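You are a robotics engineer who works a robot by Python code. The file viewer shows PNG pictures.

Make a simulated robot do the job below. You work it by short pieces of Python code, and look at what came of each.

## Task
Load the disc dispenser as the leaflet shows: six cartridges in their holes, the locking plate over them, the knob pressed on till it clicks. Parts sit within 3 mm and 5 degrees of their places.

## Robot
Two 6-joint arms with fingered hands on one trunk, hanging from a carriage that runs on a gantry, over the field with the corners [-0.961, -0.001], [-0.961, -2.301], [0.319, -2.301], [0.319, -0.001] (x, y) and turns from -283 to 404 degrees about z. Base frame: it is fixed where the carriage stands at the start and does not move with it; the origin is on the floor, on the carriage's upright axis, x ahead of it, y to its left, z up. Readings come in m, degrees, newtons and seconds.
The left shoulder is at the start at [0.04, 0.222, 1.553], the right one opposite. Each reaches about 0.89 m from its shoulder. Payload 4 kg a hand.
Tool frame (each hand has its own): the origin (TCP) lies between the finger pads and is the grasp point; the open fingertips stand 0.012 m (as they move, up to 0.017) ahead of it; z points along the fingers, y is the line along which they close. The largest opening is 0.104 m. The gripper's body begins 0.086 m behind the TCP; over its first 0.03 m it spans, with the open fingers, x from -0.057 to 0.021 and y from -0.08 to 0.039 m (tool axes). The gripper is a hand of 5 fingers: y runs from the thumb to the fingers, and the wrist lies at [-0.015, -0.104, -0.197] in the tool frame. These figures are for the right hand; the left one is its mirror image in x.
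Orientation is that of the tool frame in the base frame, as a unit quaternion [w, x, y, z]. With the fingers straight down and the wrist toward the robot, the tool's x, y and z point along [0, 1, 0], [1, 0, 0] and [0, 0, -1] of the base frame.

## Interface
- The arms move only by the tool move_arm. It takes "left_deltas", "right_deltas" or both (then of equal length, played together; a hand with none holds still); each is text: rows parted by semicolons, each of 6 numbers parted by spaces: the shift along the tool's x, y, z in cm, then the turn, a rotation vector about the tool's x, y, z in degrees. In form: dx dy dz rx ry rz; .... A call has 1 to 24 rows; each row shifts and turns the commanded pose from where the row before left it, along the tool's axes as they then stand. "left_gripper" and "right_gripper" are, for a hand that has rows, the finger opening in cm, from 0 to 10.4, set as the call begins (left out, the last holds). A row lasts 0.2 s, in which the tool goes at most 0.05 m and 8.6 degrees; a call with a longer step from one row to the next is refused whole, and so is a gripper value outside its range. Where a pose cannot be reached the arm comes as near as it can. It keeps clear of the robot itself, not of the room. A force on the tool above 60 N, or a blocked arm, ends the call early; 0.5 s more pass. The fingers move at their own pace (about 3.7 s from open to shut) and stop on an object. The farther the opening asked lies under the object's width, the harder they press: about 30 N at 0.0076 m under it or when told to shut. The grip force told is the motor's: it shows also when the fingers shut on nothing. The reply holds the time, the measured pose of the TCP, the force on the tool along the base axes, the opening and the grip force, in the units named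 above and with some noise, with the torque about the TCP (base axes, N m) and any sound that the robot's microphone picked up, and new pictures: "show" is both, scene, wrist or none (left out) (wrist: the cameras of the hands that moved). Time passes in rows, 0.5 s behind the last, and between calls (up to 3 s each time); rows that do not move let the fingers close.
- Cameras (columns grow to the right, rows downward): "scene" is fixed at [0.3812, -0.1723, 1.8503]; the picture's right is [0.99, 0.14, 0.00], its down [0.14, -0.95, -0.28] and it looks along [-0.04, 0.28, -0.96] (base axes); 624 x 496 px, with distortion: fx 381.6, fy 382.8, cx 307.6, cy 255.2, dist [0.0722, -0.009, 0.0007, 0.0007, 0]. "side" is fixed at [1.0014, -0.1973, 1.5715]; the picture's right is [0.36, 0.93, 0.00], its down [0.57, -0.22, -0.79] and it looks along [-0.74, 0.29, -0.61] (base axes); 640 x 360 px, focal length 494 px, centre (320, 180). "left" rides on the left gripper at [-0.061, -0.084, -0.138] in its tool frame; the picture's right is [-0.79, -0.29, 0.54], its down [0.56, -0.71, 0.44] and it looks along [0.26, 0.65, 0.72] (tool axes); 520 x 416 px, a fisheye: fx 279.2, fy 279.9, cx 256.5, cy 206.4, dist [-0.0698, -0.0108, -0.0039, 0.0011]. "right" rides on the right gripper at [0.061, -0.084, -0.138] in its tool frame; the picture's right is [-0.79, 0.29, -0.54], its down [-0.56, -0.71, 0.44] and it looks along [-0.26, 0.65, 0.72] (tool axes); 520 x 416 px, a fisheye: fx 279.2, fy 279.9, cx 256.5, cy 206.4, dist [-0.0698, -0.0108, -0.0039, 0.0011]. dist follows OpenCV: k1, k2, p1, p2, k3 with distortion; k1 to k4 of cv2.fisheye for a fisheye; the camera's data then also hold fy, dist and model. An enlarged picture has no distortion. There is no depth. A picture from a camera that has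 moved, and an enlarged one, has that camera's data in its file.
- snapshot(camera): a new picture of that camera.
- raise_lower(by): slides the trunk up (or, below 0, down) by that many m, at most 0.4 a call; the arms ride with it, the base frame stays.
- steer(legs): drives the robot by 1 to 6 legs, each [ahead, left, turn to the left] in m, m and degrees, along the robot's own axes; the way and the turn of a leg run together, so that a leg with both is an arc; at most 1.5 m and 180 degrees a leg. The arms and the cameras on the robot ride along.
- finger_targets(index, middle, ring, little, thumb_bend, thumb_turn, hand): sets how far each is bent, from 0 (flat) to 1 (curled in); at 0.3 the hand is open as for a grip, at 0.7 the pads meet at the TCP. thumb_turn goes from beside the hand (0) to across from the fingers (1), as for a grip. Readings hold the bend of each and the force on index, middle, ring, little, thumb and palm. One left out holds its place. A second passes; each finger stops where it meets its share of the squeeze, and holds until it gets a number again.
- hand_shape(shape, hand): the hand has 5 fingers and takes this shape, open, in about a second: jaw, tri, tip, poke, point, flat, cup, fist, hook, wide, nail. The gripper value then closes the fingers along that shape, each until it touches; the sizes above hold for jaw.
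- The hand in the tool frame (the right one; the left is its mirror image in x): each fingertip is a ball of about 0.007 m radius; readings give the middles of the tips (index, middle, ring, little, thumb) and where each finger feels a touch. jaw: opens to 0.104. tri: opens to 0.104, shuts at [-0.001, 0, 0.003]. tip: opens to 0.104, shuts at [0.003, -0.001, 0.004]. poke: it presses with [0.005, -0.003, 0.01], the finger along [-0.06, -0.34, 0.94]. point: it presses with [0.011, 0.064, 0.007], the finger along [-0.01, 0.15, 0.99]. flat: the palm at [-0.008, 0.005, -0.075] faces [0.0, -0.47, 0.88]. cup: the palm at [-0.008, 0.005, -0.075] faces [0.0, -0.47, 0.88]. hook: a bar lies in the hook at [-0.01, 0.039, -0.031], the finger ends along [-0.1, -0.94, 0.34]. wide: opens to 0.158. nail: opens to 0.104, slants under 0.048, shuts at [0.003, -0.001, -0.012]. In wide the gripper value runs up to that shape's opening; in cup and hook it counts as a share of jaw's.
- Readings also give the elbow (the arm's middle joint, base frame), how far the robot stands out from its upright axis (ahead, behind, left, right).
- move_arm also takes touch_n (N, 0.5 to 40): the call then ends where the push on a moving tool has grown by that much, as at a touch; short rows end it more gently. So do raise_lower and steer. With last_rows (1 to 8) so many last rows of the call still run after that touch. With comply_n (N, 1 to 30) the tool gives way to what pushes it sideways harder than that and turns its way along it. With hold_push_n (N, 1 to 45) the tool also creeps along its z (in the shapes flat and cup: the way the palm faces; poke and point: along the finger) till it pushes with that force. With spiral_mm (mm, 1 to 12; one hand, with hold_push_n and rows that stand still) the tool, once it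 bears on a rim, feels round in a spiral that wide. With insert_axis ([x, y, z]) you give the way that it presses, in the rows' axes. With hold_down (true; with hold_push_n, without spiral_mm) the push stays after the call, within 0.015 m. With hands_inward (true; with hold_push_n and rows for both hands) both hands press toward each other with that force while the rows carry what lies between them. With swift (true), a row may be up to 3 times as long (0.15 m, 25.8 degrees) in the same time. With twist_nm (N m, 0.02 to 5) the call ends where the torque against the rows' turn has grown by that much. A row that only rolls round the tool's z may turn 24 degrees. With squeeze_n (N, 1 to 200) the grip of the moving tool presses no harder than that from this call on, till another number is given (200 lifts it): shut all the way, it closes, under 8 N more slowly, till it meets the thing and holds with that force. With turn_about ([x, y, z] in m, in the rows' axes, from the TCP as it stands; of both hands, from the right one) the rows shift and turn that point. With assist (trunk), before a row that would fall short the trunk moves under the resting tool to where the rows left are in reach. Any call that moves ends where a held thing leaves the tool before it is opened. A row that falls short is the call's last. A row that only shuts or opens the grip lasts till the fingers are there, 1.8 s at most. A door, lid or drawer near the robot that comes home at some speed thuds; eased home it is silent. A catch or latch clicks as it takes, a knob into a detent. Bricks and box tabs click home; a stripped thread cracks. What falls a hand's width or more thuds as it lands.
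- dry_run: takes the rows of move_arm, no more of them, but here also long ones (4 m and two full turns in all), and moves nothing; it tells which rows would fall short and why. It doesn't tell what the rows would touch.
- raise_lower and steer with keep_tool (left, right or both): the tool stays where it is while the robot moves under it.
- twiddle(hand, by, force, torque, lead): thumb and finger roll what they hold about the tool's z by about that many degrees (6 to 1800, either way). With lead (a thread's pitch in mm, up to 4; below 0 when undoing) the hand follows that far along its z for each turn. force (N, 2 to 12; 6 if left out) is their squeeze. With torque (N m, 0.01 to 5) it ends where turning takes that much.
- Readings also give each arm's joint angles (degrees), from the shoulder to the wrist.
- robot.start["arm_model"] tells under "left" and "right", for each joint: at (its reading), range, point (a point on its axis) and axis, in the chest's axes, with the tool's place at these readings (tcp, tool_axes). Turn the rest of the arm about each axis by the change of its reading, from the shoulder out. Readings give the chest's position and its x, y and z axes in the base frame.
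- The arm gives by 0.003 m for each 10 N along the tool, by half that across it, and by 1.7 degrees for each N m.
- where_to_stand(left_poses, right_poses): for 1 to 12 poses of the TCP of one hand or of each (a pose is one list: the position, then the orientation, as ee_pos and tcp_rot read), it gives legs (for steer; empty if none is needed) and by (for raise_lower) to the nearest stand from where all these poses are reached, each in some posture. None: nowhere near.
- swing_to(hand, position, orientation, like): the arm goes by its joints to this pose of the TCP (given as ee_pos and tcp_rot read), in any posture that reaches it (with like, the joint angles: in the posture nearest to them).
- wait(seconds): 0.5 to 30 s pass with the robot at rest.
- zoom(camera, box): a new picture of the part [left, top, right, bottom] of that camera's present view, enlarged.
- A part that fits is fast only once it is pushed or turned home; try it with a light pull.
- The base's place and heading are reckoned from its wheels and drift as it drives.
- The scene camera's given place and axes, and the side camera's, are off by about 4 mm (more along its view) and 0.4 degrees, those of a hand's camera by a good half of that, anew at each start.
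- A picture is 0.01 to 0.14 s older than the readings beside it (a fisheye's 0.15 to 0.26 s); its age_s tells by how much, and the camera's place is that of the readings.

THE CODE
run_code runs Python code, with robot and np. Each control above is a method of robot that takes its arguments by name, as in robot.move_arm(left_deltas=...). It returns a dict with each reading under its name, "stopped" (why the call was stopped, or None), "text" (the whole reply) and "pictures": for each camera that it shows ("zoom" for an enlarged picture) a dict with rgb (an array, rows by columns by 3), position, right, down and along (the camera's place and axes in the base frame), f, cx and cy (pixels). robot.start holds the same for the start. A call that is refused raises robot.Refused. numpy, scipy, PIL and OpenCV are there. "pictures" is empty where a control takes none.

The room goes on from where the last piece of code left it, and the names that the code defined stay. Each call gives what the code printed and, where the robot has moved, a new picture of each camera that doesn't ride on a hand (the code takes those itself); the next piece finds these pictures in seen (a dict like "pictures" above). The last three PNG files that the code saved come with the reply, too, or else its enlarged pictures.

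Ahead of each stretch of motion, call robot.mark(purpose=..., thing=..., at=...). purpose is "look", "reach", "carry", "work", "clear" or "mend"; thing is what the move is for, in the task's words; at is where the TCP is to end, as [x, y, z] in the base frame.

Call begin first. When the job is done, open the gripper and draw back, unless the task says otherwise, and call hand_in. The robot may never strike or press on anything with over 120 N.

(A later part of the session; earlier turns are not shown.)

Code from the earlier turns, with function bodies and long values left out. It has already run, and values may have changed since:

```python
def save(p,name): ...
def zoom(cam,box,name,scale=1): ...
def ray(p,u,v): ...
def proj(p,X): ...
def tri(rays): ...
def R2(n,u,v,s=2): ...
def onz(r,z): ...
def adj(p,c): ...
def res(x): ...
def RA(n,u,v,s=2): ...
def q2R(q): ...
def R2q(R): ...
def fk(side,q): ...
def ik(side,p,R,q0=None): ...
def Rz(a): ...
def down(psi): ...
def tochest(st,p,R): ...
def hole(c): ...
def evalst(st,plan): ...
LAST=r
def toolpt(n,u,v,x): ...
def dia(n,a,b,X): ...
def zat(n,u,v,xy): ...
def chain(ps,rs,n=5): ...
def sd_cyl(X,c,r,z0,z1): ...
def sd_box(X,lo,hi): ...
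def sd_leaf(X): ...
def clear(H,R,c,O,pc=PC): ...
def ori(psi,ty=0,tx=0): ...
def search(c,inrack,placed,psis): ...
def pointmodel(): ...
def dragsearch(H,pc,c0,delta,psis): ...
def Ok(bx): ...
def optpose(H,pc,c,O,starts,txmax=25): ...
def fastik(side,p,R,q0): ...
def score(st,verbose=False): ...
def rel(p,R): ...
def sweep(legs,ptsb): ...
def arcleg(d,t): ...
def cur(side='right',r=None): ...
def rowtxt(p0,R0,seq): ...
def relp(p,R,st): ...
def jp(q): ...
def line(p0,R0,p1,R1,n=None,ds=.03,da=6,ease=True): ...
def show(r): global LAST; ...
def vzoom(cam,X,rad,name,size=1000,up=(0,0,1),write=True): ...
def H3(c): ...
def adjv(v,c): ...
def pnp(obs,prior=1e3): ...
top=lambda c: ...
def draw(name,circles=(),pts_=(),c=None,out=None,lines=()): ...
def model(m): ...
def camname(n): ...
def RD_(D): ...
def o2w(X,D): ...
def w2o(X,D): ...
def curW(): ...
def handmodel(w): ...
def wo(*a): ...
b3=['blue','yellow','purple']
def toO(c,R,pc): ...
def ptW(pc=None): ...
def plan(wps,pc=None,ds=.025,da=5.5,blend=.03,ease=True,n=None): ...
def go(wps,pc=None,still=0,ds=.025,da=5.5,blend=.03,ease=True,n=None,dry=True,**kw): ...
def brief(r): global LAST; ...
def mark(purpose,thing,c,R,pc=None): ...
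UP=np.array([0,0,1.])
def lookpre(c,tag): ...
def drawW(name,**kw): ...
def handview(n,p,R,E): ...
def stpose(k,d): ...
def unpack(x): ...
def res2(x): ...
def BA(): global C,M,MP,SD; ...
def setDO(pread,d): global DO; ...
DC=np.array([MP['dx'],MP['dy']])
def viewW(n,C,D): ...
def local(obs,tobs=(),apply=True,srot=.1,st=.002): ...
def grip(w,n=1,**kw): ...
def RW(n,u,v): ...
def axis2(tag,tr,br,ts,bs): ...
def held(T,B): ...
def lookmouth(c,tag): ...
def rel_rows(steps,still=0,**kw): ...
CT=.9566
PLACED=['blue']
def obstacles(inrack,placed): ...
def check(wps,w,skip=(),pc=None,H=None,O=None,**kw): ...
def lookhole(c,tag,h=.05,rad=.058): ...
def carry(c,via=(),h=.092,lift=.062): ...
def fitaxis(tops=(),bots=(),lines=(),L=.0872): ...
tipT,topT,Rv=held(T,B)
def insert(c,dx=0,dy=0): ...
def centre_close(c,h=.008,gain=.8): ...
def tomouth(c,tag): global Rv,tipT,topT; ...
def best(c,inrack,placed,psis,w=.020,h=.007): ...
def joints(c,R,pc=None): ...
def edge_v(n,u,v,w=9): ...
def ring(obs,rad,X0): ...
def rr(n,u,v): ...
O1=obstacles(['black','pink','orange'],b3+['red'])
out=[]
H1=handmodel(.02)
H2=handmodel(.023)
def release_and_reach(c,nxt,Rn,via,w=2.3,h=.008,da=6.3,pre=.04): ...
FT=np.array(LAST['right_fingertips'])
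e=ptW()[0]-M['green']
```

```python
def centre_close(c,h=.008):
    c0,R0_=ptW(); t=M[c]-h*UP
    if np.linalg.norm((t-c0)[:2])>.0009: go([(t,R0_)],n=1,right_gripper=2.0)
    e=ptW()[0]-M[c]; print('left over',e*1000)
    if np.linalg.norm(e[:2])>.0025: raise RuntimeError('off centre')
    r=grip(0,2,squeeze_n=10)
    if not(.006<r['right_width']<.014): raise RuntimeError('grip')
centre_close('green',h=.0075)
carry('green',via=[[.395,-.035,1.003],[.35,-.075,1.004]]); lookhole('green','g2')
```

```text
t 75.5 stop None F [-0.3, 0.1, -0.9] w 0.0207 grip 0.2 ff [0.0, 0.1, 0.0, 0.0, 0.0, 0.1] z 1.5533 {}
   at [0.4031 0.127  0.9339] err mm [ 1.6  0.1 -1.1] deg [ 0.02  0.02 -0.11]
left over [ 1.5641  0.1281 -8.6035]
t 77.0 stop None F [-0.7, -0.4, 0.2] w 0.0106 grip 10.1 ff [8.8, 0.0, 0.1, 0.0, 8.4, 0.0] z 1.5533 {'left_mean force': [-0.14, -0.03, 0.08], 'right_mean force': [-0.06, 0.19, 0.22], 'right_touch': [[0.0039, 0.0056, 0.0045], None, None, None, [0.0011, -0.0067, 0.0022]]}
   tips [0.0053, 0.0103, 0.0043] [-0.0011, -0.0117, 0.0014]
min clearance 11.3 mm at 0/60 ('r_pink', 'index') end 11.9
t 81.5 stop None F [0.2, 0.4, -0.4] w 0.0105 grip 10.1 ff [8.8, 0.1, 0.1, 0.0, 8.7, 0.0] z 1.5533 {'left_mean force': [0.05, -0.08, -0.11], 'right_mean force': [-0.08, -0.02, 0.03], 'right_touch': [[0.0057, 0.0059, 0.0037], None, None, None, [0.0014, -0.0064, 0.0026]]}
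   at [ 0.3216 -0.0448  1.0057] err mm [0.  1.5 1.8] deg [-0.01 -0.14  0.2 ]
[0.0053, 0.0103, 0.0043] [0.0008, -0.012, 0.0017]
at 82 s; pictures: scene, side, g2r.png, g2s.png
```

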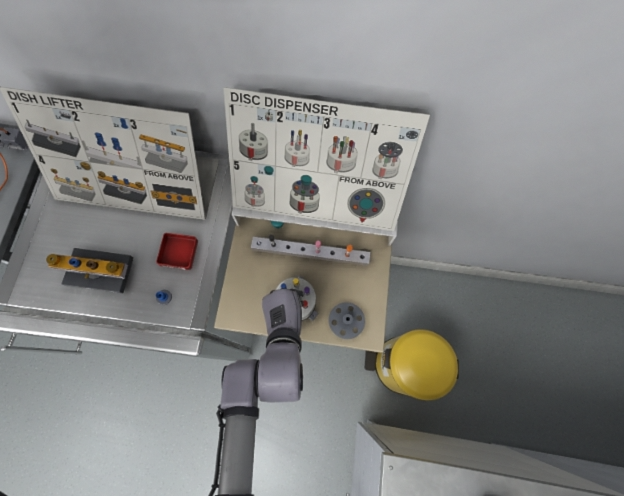

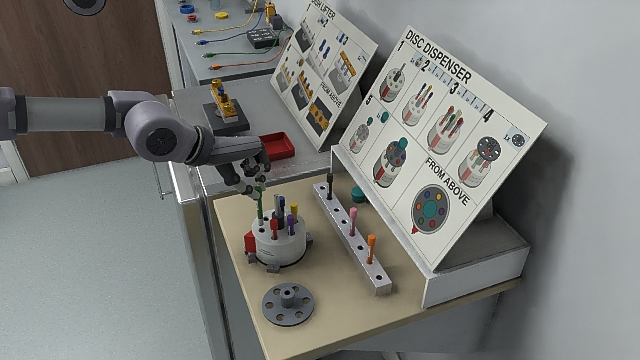

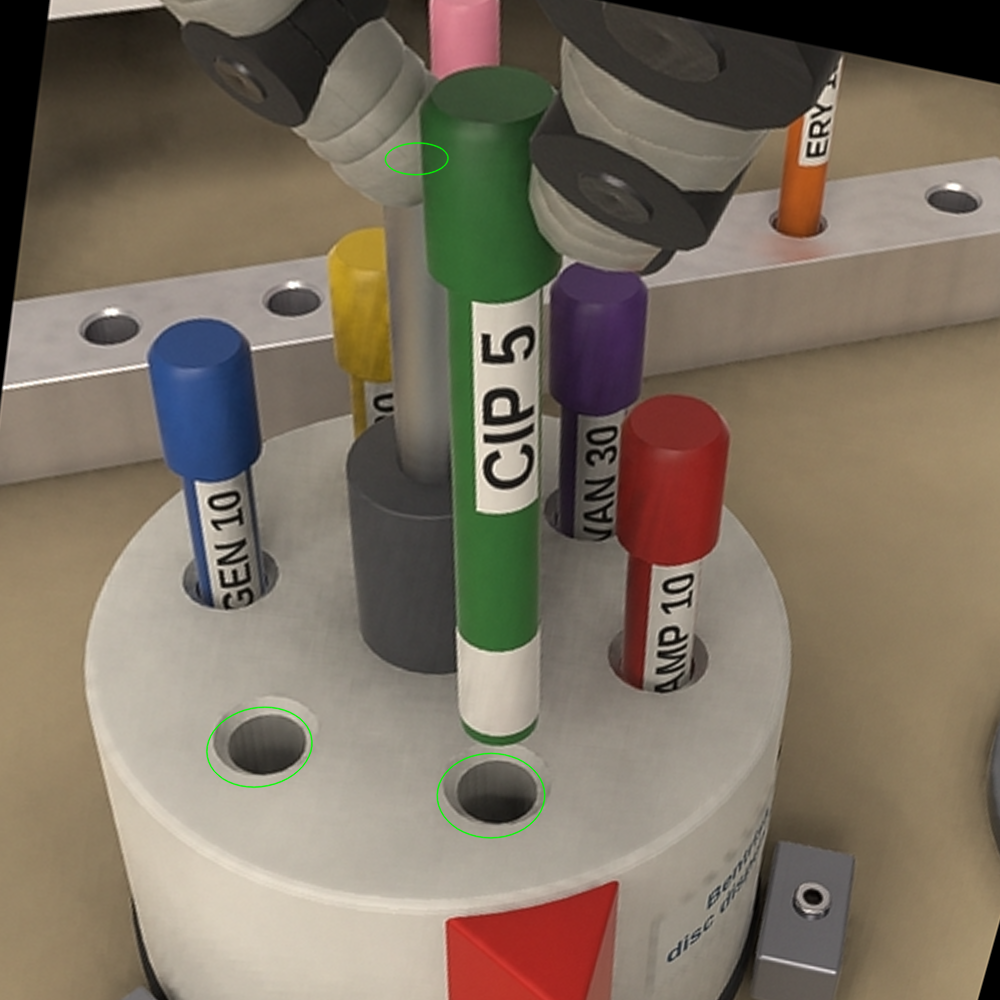

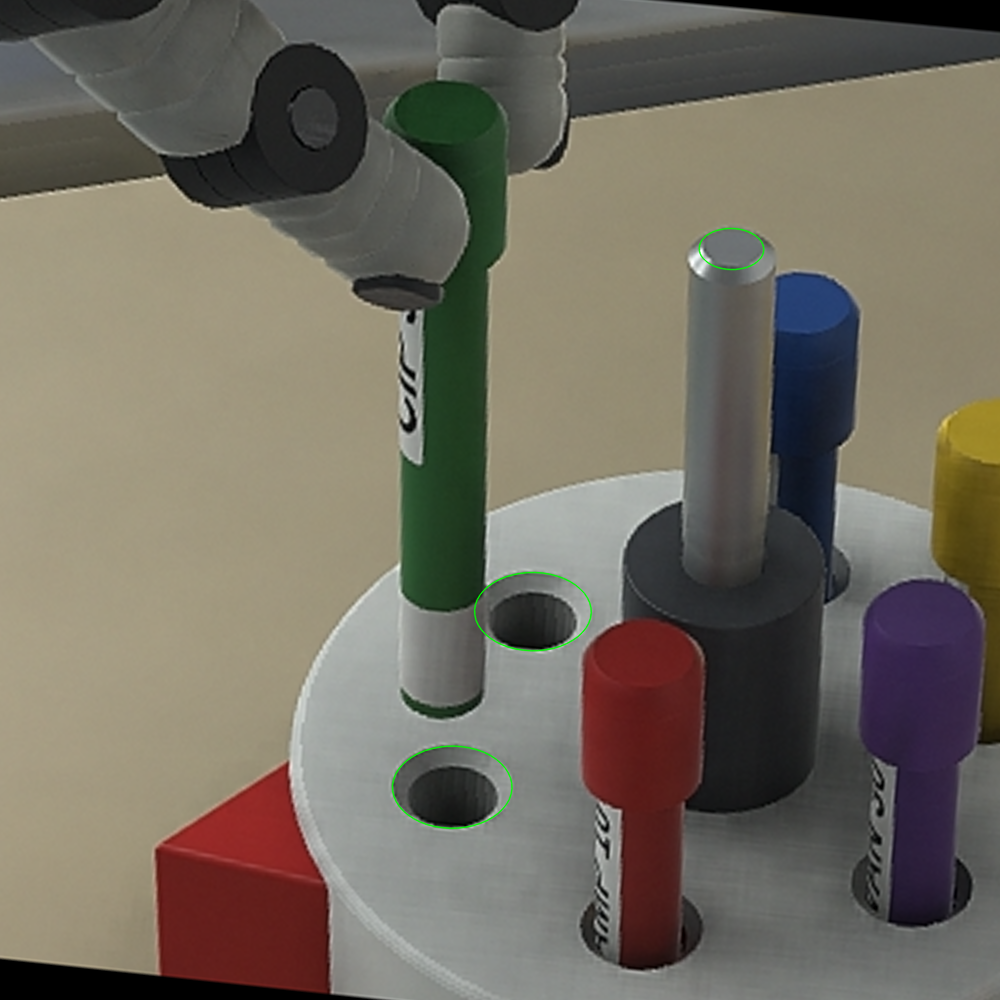

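```python
local([('g2r',266,737,'h_orange'),('g2r',497,786,'h_green'),('g2r',658,658,'h_red'),('g2r',230,578,'h_blue'),('g2r',110,326,'yellow_h'),('g2r',293,297,'red_h'),('g2r',953,198,'purple_h')])
T,B=fitaxis([('g2r',493,94),('g2s',446,112)],[('g2r',498,717),('g2s',441,691)],[('g2s',443,500)],L=.0877); print((B-M['h_green'])*1000,(T-M['h_green'])*1000)
def align_insert(c):
    global tipT,topT,Rv
    tipT,topT,Rv=held(T,B); H=M['h_'+c]
    seq=plan([(H+.006*UP,Rv)],tipT,n=2,ease=False)+[(H+z*.001*UP,Rv) for z in (2,-1,-5,-10,-15,-20,-25,-30,-35,-39,-41.5,-43,-44.5,-46,-47.5,-49)]
    txt=rowtxt(*cur(),[toO(x,R,tipT) for x,R in seq]); d=robot.dry_run(right_deltas=txt)
    if 'short' in d['text']: raise RuntimeError(d['text'])
    r=robot.move_arm(right_deltas=txt,touch_n=3); brief(r)
    d=(ptW(tipT)[0]-H)*1000; print('tip',d); return r['stopped'] is not None and d[2]<-40.5
if np.linalg.norm((B-M['h_green'])[:2])<.005:
    print(align_insert('green')); lookmouth('green','g3')
```

```text
local shift mm [-0.8795 -0.0822 -1.2562] deg [-0.1708  0.0261 -0.0742] res [-0.7  0.  -0.  -0.5  0.6 -0.1 -0.3 -0.9  0.1  0.5 -0.   1.3  0.7  0.5]
offset now [-2.5971 -1.4673 -2.2281] [-0.1062  0.0664  0.2727]
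tilt [-0.2807  0.4692] top-pinch [ 0.1471 -1.9215 10.1126] res [-1.6 -2.3 -1.1  2.8 -0.4 -0.3  0.2  1.1 -0.5 -0.7  0.1 -1.   0.6]
[-0.2582 -1.2373 15.2127] [ -0.6879  -0.519  102.6329]
t 85.5 stop stopped in row 17 (right hand): the force on the tool changed by as much as was asked; the commanded pose now lies on the row's line, as far along as the tool got F [0.1, 0.5, 1.2] w 0.0095 grip 9.8 ff [9.6, 0.0, 0.0, 0.0, 9.6, 0.0] z 1.5533 {'right_touch': [[0.0046, 0.0061, 0.0036], None, None, None, [0.0012, -0.0071, 0.0033]], 'stopped in row 17 (right hand)': "the force on the tool changed by as much as was asked; the commanded pose now lies on the row's line, as far along as the tool got"}
tip [ -0.4675  -2.0575 -44.5942]
True
at 85 s; pictures: scene, side, g3r.png, g3s.png
```

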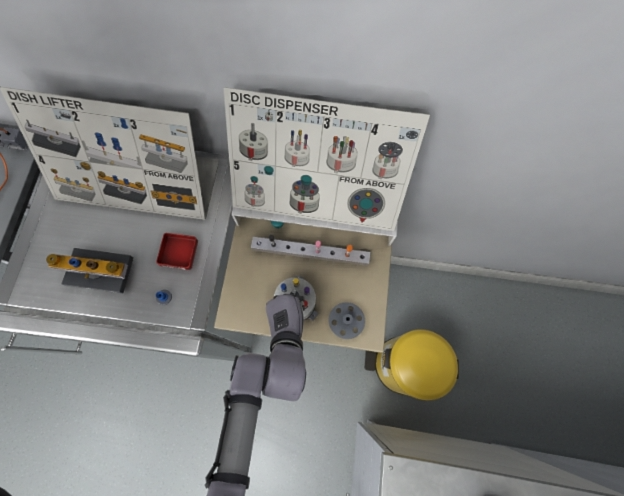

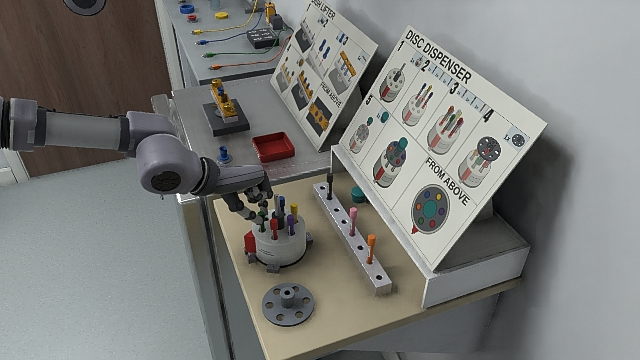

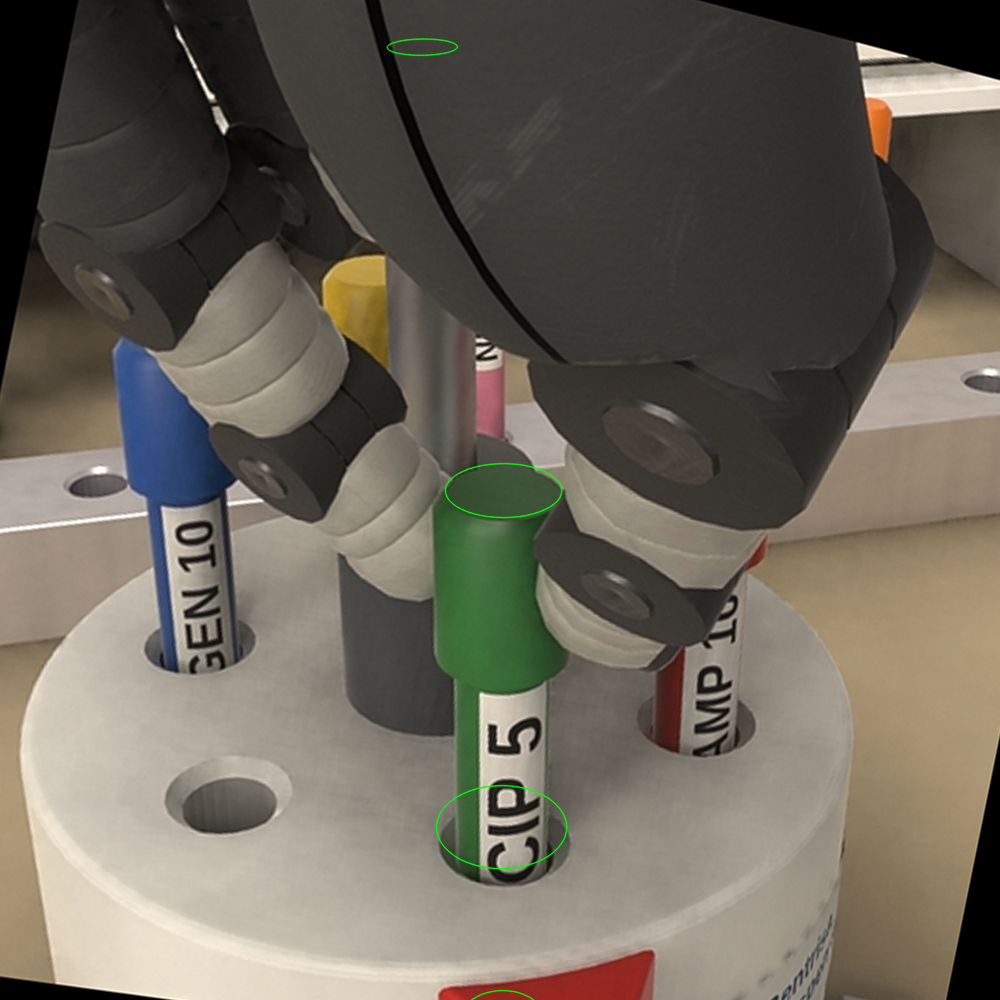

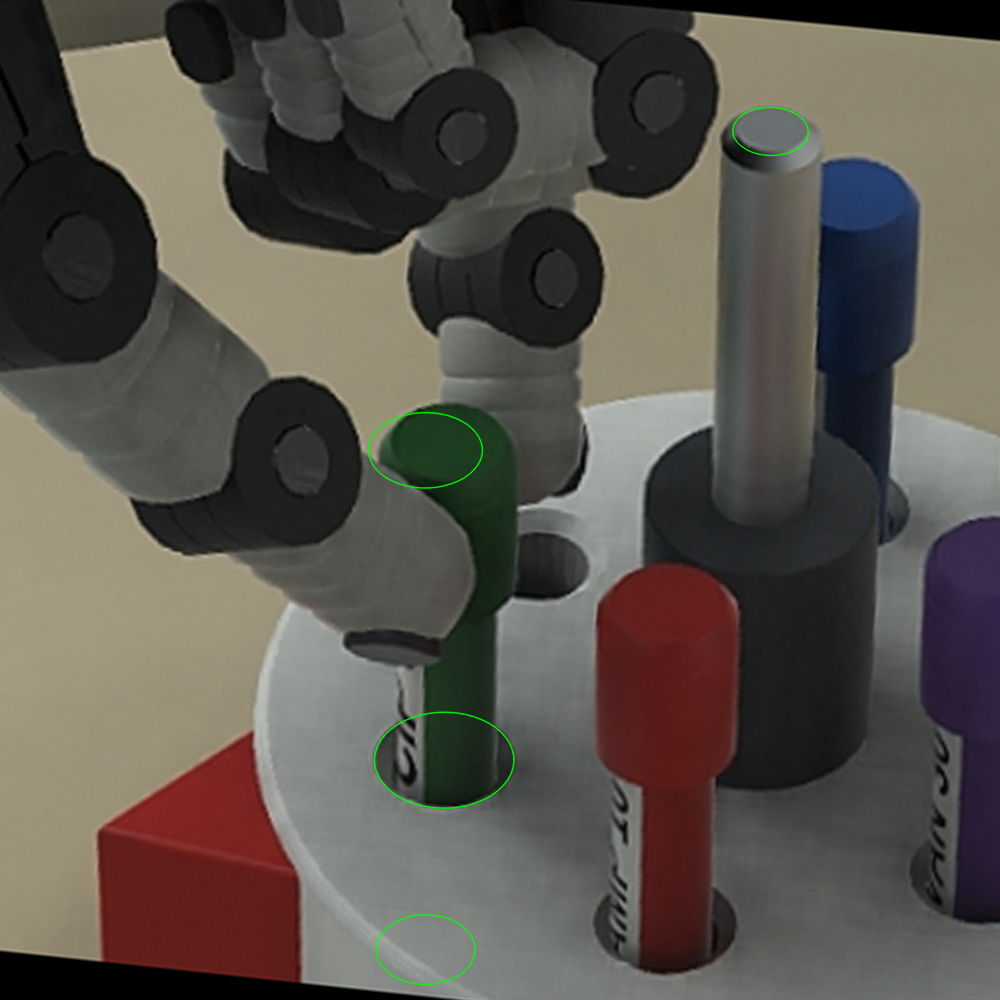

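```python
O1=obstacles(['black','pink'],b3+['red','green']); out=[]
for psi in range(104,122,2):
    for ty in (-34,-30,-26,-22):
        for tx in (-10,-6,-2):
            R=ori(psi,ty,tx); d2=clear(H1,R,np.r_[hole('orange'),CT-.007],O1); out.append((round(d2[0]*1000,1),psi,ty,tx,d2[1:]))
for o in sorted(out)[::-1][:8]: print(o,joints(M['h_orange']+.036*UP,ori(*o[1:4])))
setDO(np.array([.35,.06,.95]),np.r_[-.003,-.001,-.001,np.radians([.1,.03,.33])])
release_and_reach('green','orange',ori(113,-28,-6),[[0,0,.068],[.05,.05,.068]],h=.007,pre=.05)
lookpre('orange','o0')
```

```text
(np.float64(5.9), 112, -34, -6, ('p_green', 'thumb')) (array([-26.,   8.,  92., -26., -16.,  -5.]), np.float64(0.0))
(np.float64(5.9), 112, -34, -10, ('p_green', 'thumb')) (array([-27.,  13.,  86., -60.,  -7.,  36.]), np.float64(0.0001))
(np.float64(5.8), 112, -34, -2, ('p_blue', 'index')) (array([-25.,   7.,  95., -20., -23., -14.]), np.float64(0.0001))
(np.float64(5.7), 112, -30, -6, ('p_green', 'thumb')) (array([-26.,   9.,  96., -11., -20., -15.]), np.float64(0.0001))
(np.float64(5.7), 112, -30, -10, ('p_green', 'thumb')) (array([-27.,  10.,  94., -15., -13.,  -9.]), np.float64(0.0))
(np.float64(5.6), 112, -26, -6, ('p_blue', 'index')) (array([-26.,  11.,  98.,  -1., -24., -21.]), np.float64(0.0001))
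(np.float64(5.6), 112, -26, -10, ('p_green', 'thumb')) (array([-27.,  12.,  97.,  -0., -17., -19.]), np.float64(0.0001))
(np.float64(5.6), 112, -30, -2, ('p_blue', 'index')) (array([-25.,   9.,  97., -10., -26., -19.]), np.float64(0.0001))
min clearance 5.5 mm at 0/60 ('spindle', 'ring') end 27.5
rows 17
t 87.0 stop None F [0.2, -0.3, 0.2] w 0.0238 grip 0.1 ff [0.0, 0.0, 0.0, 0.0, 0.1, 0.0] z 1.5533 {'left_mean force': [0.01, 0.01, 0.0], 'right_mean force': [0.05, 0.15, 0.66]}
   tips [0.0073, 0.0185, 0.0046] [-0.0001, -0.0187, 0.0029]
t 90.9 stop None F [0.0, 0.5, 0.0] w 0.0238 grip 0.0 ff [0.0, 0.1, 0.0, 0.0, 0.0, 0.0] z 1.5533 {'left_mean force': [0.09, 0.0, 0.04], 'right_mean force': [-0.05, -0.4, -0.51]}
   at [0.4406 0.1291 0.9355] err mm [-1.   2.2  0.1] deg [-0.13  0.05  0.31]
at 91 s; pictures: scene, side, o0r.png, o0s.png
```

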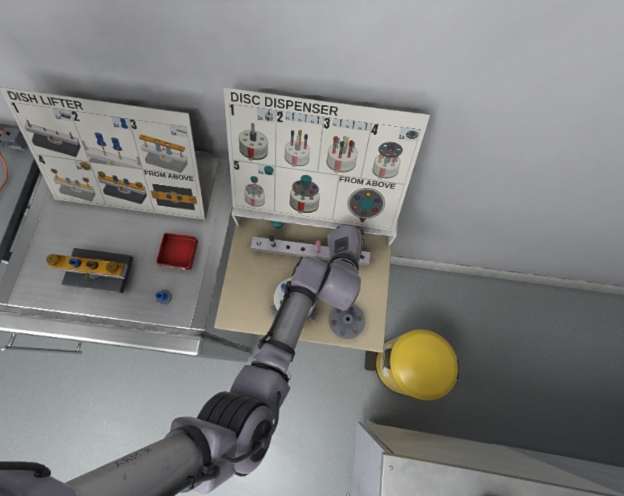

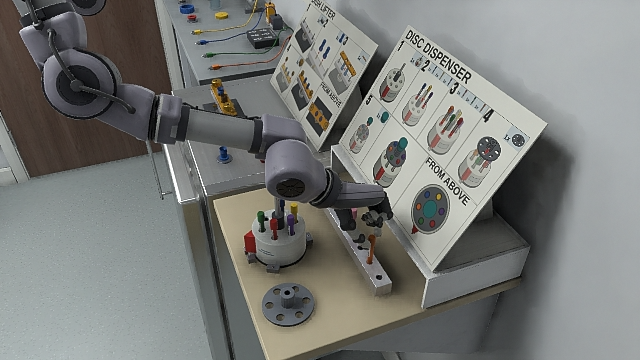

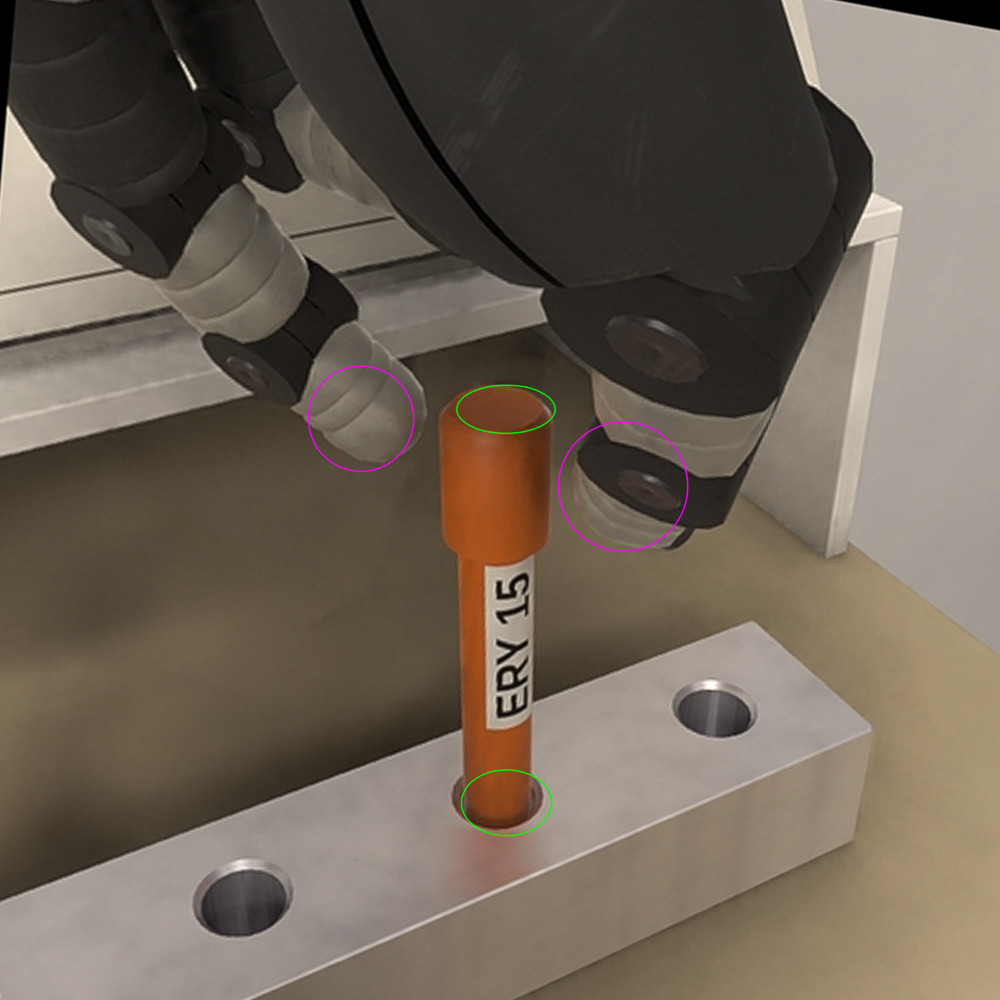

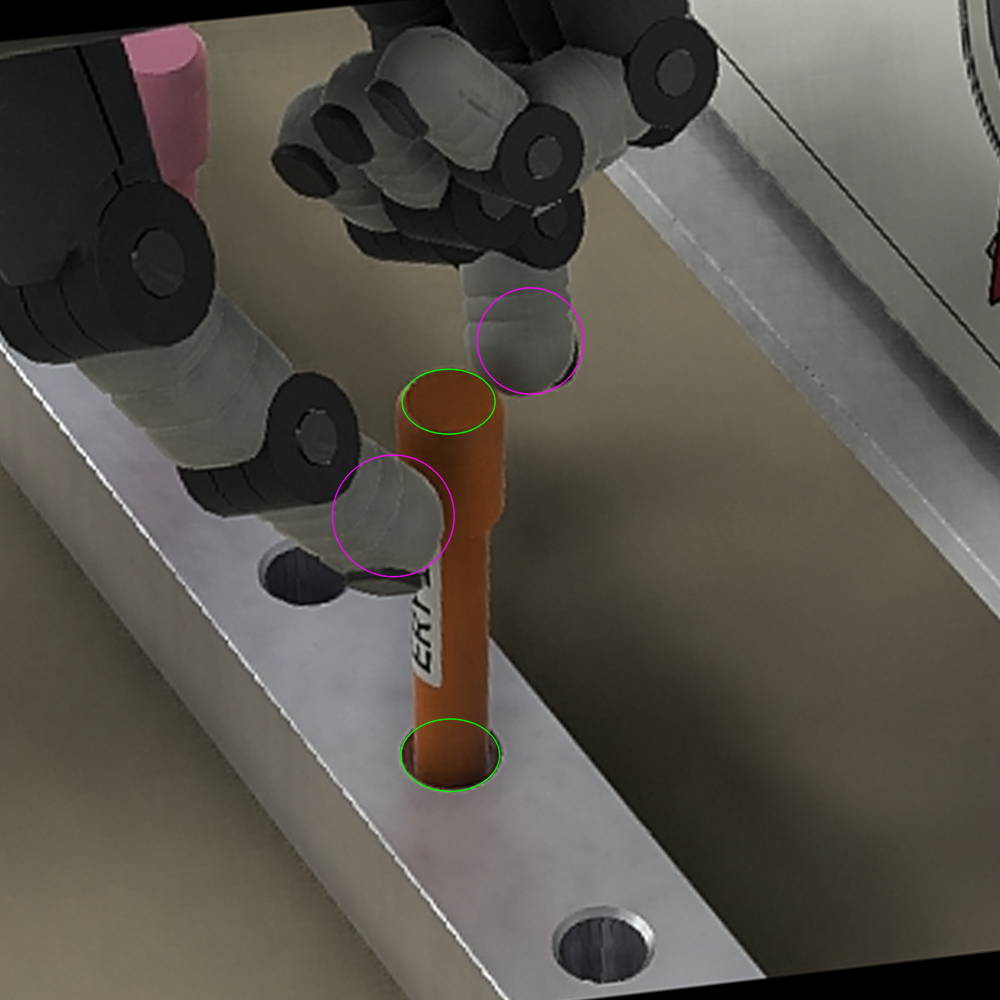

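```python
FT=np.array(LAST['right_fingertips'])
local([('o0r',496,408,'orange'),('o0r',497,800,'orange_h'),('o0r',243,897,'green_h'),('o0r',714,708,'purple_h'),('o0r',871,727,'rack_fr')],[('o0s',522,344,FT[0]),('o0s',383,520,FT[4])],srot=.15)
e=ptW()[0]-M['orange']; print(e*1000)
centre_close('orange',h=.007)
carry('orange',via=[[.36,.065,1.05],[.298,.008,1.056],[.293,-.030,1.05]],lift=.055); lookhole('orange','o2')
```

```text
local shift mm [ 0.4056 -1.9994  0.7036] deg [-0.1216 -0.068   0.0008] res [-0.4 -0.3 -0.1 -1.7 -0.2  1.4  0.   1.6  0.9 -0.6 -0.8  0.2 -0.4 -0.1]
offset now [-3.0061 -2.4375 -0.2227] [-0.0218 -0.0376  0.3308]
[-0.5494  0.2093 -6.2224]
left over [-0.5494  0.2093 -6.2224]
t 92.6 stop None F [-0.4, -0.1, 0.7] w 0.0118 grip 10.4 ff [8.3, 0.0, 0.1, 0.0, 7.8, 0.0] z 1.5533 {'left_mean force': [-0.09, -0.01, 0.16], 'right_mean force': [-0.22, 0.18, -0.03], 'right_touch': [[0.0053, 0.0072, 0.005], None, None, None, [0.0002, -0.0059, 0.0016]]}
   tips [0.0062, 0.0127, 0.0039] [-0.0011, -0.011, 0.0017]
min clearance 11.9 mm at 59/60 ('body', 'cart') end 11.9
t 97.0 stop None F [-0.1, 0.6, 0.4] w 0.0089 grip 10.5 ff [8.6, 0.0, 0.0, 0.1, 8.5, 0.0] z 1.5533 {'left_mean force': [0.24, 0.32, 0.39], 'right_mean force': [0.16, 0.19, -0.25], 'right_touch': [[0.0056, 0.0073, 0.0043], None, None, None, [0.0028, -0.0059, 0.0034]]}
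   at [ 0.2935 -0.0285  1.004 ] err mm [0.6 1.2 0.1] deg [-0.03 -0.01  0.11]
[0.0053, 0.0102, 0.0038] [-0.0007, -0.0115, 0.0025]
at 97 s; pictures: scene, side, o2r.png, o2s.png
```

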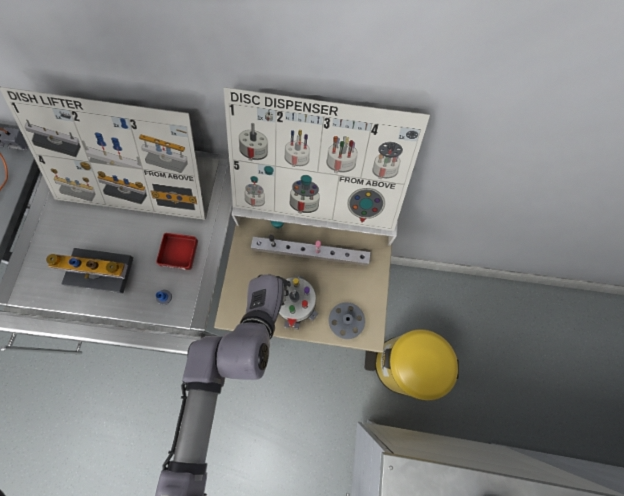

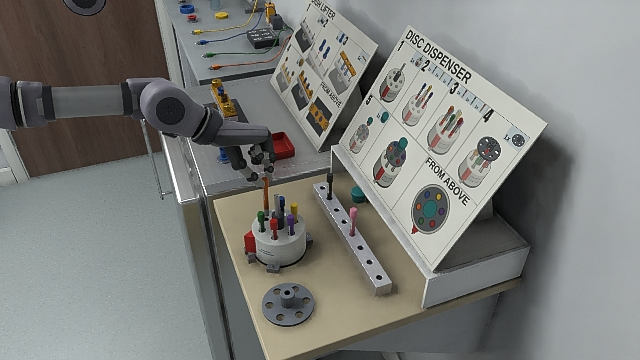

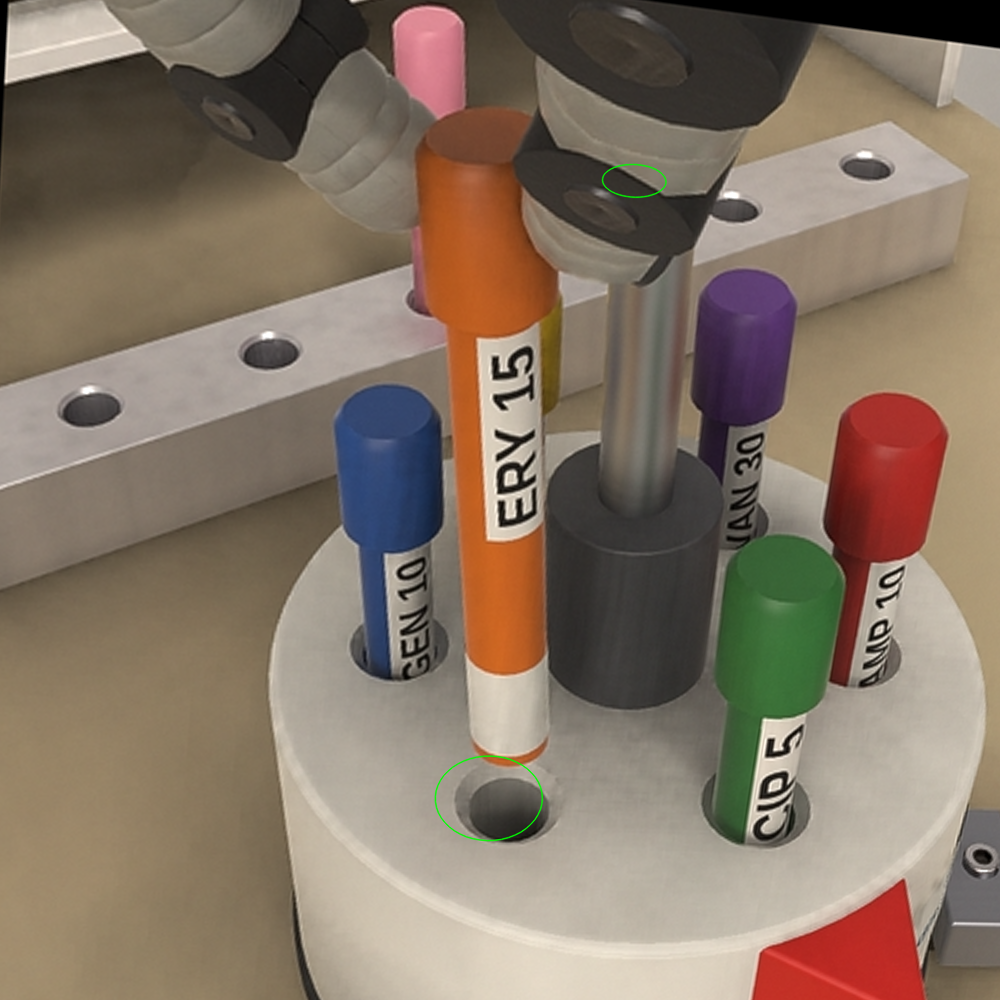

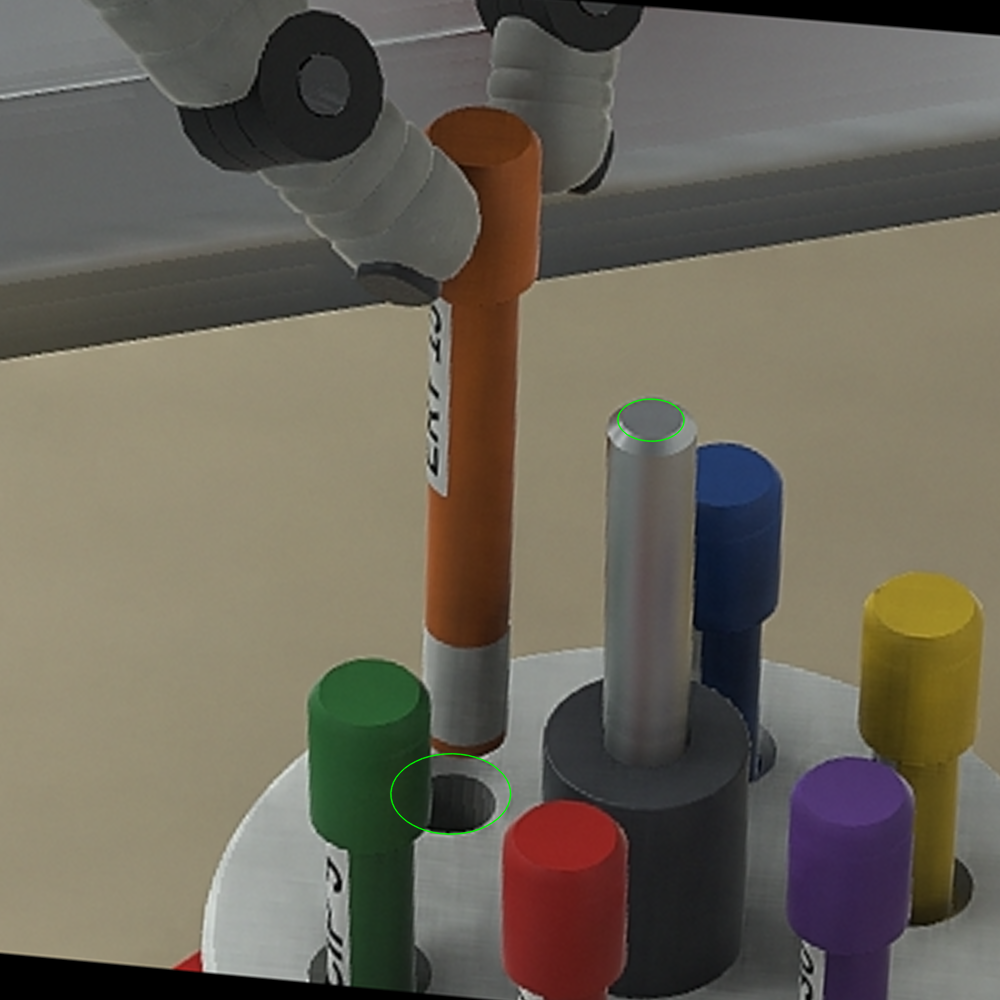

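```python
local([('o2r',509,802,'h_orange'),('o2r',756,804,'h_green'),('o2r',399,647,'h_blue'),('o2r',91,406,'yellow_h'),('o2r',270,350,'red_h'),('o2r',866,165,'purple_h'),('o2r',428,16,'pink')])
T,B=fitaxis([('o2r',485,137),('o2s',480,137)],[('o2r',510,740),('o2s',463,729)],[('o2s',469,560)],L=.0877); print((B-M['h_orange'])*1000,(T-M['h_orange'])*1000)
if np.linalg.norm((B-M['h_orange'])[:2])<.005:
    print(align_insert('orange')); lookmouth('orange','o3')
```

```text
local shift mm [-1.4839  2.6132 -0.9539] deg [-0.0641  0.0759 -0.0603] res [-0.4 -0.5  0.2  1.   0.1 -1.6 -0.5  0.2  0.1  0.3  0.5  0.3  0.   0.8]
offset now [-3.6384 -0.6523 -1.2148] [-0.0857  0.0384  0.2706]
tilt [-1.1912  1.586 ] top-pinch [-0.0144 -0.0565  6.9095] res [-0.4 -0.8 -0.3  0.5 -0.3 -0.1  0.3  0.7 -0.6 -0.5  0.1 -0.2 -1. ]
[ 0.8976  1.3737 10.5771] [-0.9256  3.8013 98.0132]
t 101.1 stop stopped in row 18 (right hand): the force on the tool changed by as much as was asked; the commanded pose now lies on the row's line, as far along as the tool got F [0.1, 0.0, 1.4] w 0.0089 grip 10.0 ff [8.7, 0.1, 0.0, 0.1, 8.6, 0.0] z 1.5533 {'right_touch': [[0.0059, 0.0076, 0.0038], None, None, None, [0.0023, -0.0061, 0.0027]], 'stopped in row 18 (right hand)': "the force on the tool changed by as much as was asked; the commanded pose now lies on the row's line, as far along as the tool got"}
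tip [ -0.1526   1.462  -44.681 ]
True
at 101 s; pictures: scene, side, o3r.png, o3s.png
```

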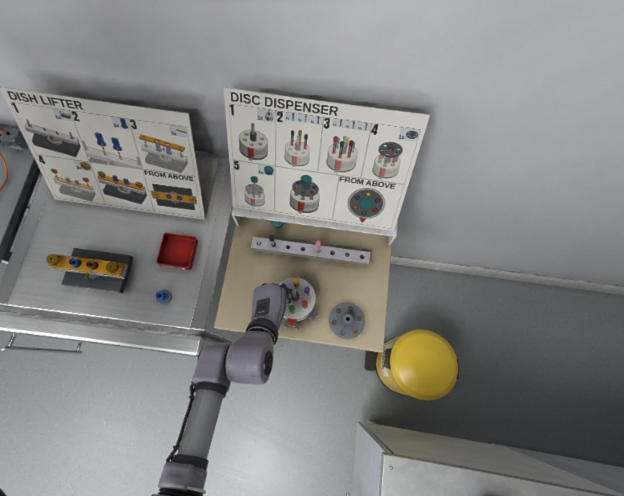

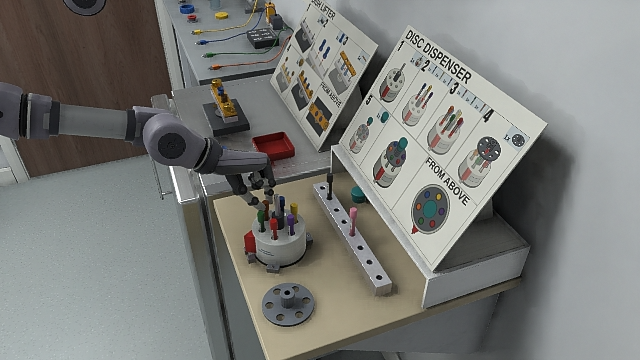

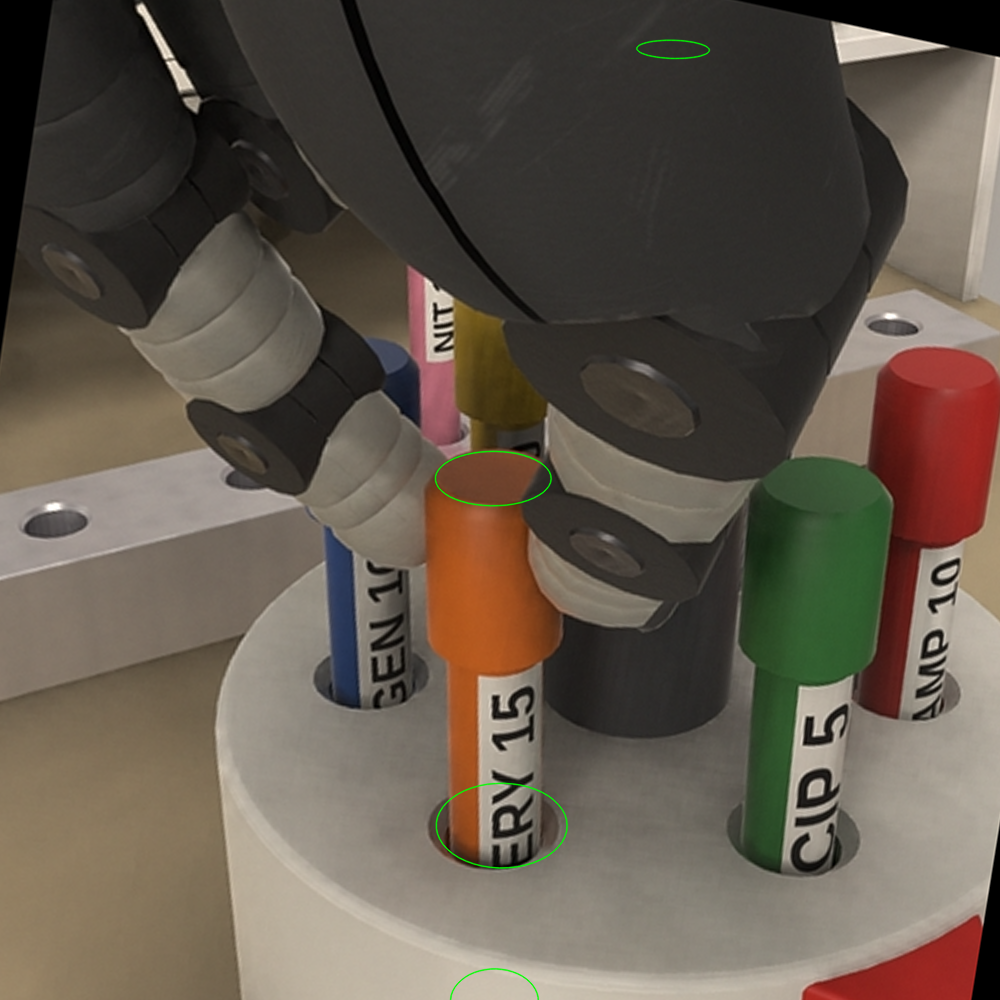

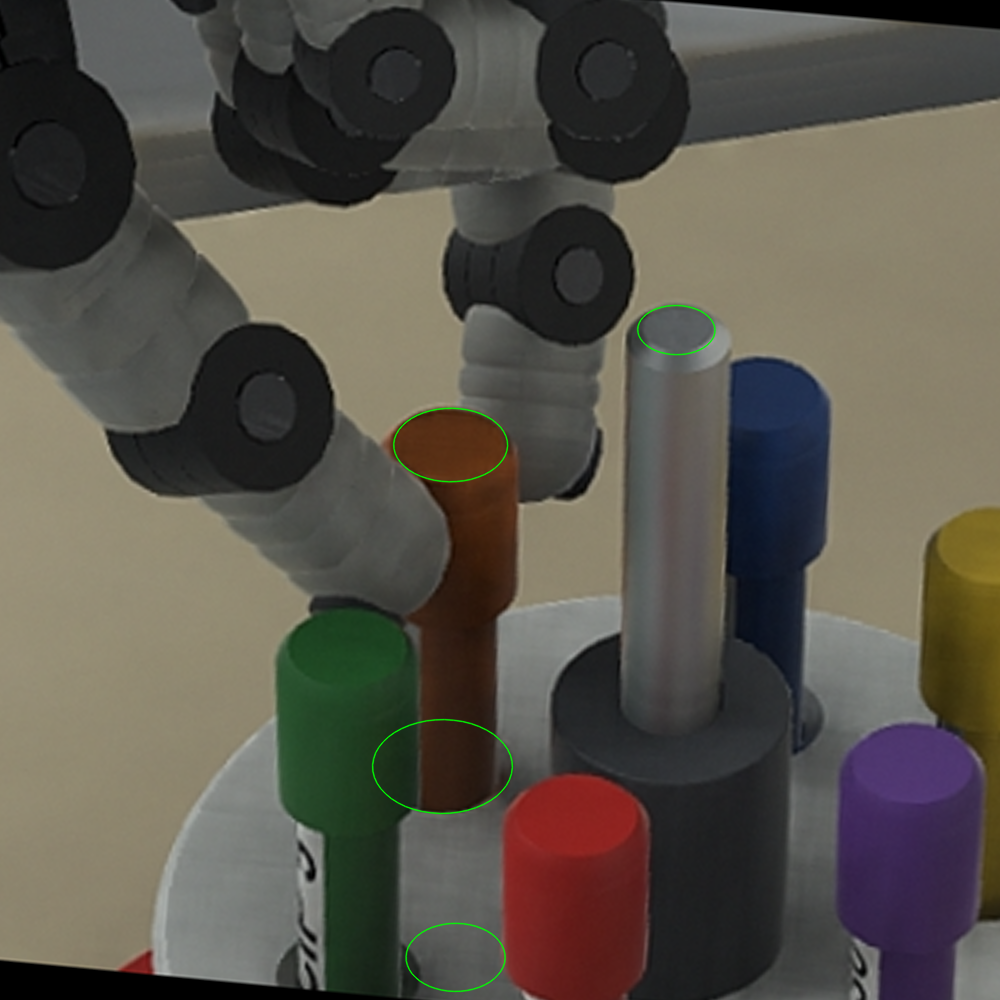

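```python
PLACED.append('orange')
Rp=ori(88,0,0); PT3=np.array([-.001,-.0005,.003]); HUB=M['hub']
for psi in (70,80,88,100): print(psi,joints(HUB-.009*UP,ori(psi),PT3),joints(np.r_[DC,1.025],ori(psi+12),PT3),joints(np.r_[DC,.965],ori(psi+12),PT3))
c0,R0_=ptW(); mark('clear','orange cartridge',c0+.06*UP,R0_)
grip(2.0,1)
c0,R0_=ptW(); wps=[(c0+.068*UP,R0_),(np.r_[.39,-.04,1.017],ori(95,-8,0)),(HUB+.075*UP,Rp)]
if check(wps,.02,skip=['orange'],blend=.025)>.003:
    mark('reach','locking plate',HUB-.009*UP,Rp,PT3)
    go(wps,blend=.025,ds=.02)
    r=robot.hand_shape(shape='tri',hand='right'); brief(r); print(r['right_fingertips'])
    vzoom('right',HUB,.09,'t1'); vzoom('side',np.r_[DC,.945],.06,'t2'); vzoom('scene',np.r_[DC,.945],.06,'t3',up=(0,1,0))
```

```text
70 (array([-12.,  28.,  67.,  22., -22.,  15.]), np.float64(0.0002)) (array([-23.,  26., 112.,  12., -52.,  21.]), np.float64(0.0002)) (array([-20.,  21., 100.,  11., -43.,  15.]), np.float64(0.0))
80 (array([-12.,  31.,  68.,  42., -23.,  -9.]), np.float64(0.0)) (array([-23.,  31., 112.,  22., -49.,  10.]), np.float64(0.0)) (array([-20.,  24., 100.,  22., -43.,   2.]), np.float64(0.0))
88 (array([-11.,  33.,  67.,  57., -26., -28.]), np.float64(0.0001)) (array([-23.,  34., 111.,  31., -48.,   1.]), np.float64(0.0)) (array([-19.,  27., 100.,  31., -43.,  -9.]), np.float64(0.0001))
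100 (array([ -8.,  36.,  63.,  75., -32., -53.]), np.float64(0.0)) (array([-22.,  39., 110.,  44., -48., -14.]), np.float64(0.0)) (array([-18.,  31.,  99.,  45., -45., -26.]), np.float64(0.0001))
t 102.6 stop None F [0.9, -0.9, -0.6] w 0.0198 grip 0.0 ff [0.0, 0.1, 0.1, 0.0, 0.0, 0.0] z 1.5533 {'left_mean force': [0.05, 0.05, 0.16], 'right_mean force': [-0.09, -0.09, 0.29]}
   tips [0.0069, 0.0167, 0.0034] [0.0, -0.0173, 0.003]
min clearance 6.3 mm at 0/60 ('p_blue', 'index') end 90.9
t 105.7 stop None F [0.0, 0.3, 0.1] w 0.0204 grip 0.0 ff [0.1, 0.0, 0.0, 0.0, 0.1, 0.0] z 1.5533 {}
   at [ 0.4613 -0.043   0.9588] err mm [ 0.6 -0.2 -0.1] deg [0.15 0.15 0.09]
t 106.6 stop None F [-0.1, 0.2, 0.5] w 0.0954 grip 0.0 ff [0.0, 0.0, 0.0, 0.0, 0.0, 0.0] z 1.5533 {}
[[0.0108, 0.0579, 0.0035], [-0.0094, 0.0564, 0.0037], [-0.0261, -0.0063, -0.0558], [-0.0414, -0.0086, -0.0621], [-0.0005, -0.058, 0.0013]]
at 108 s; pictures: scene, side, t1.png, t2.png, t3.png
```

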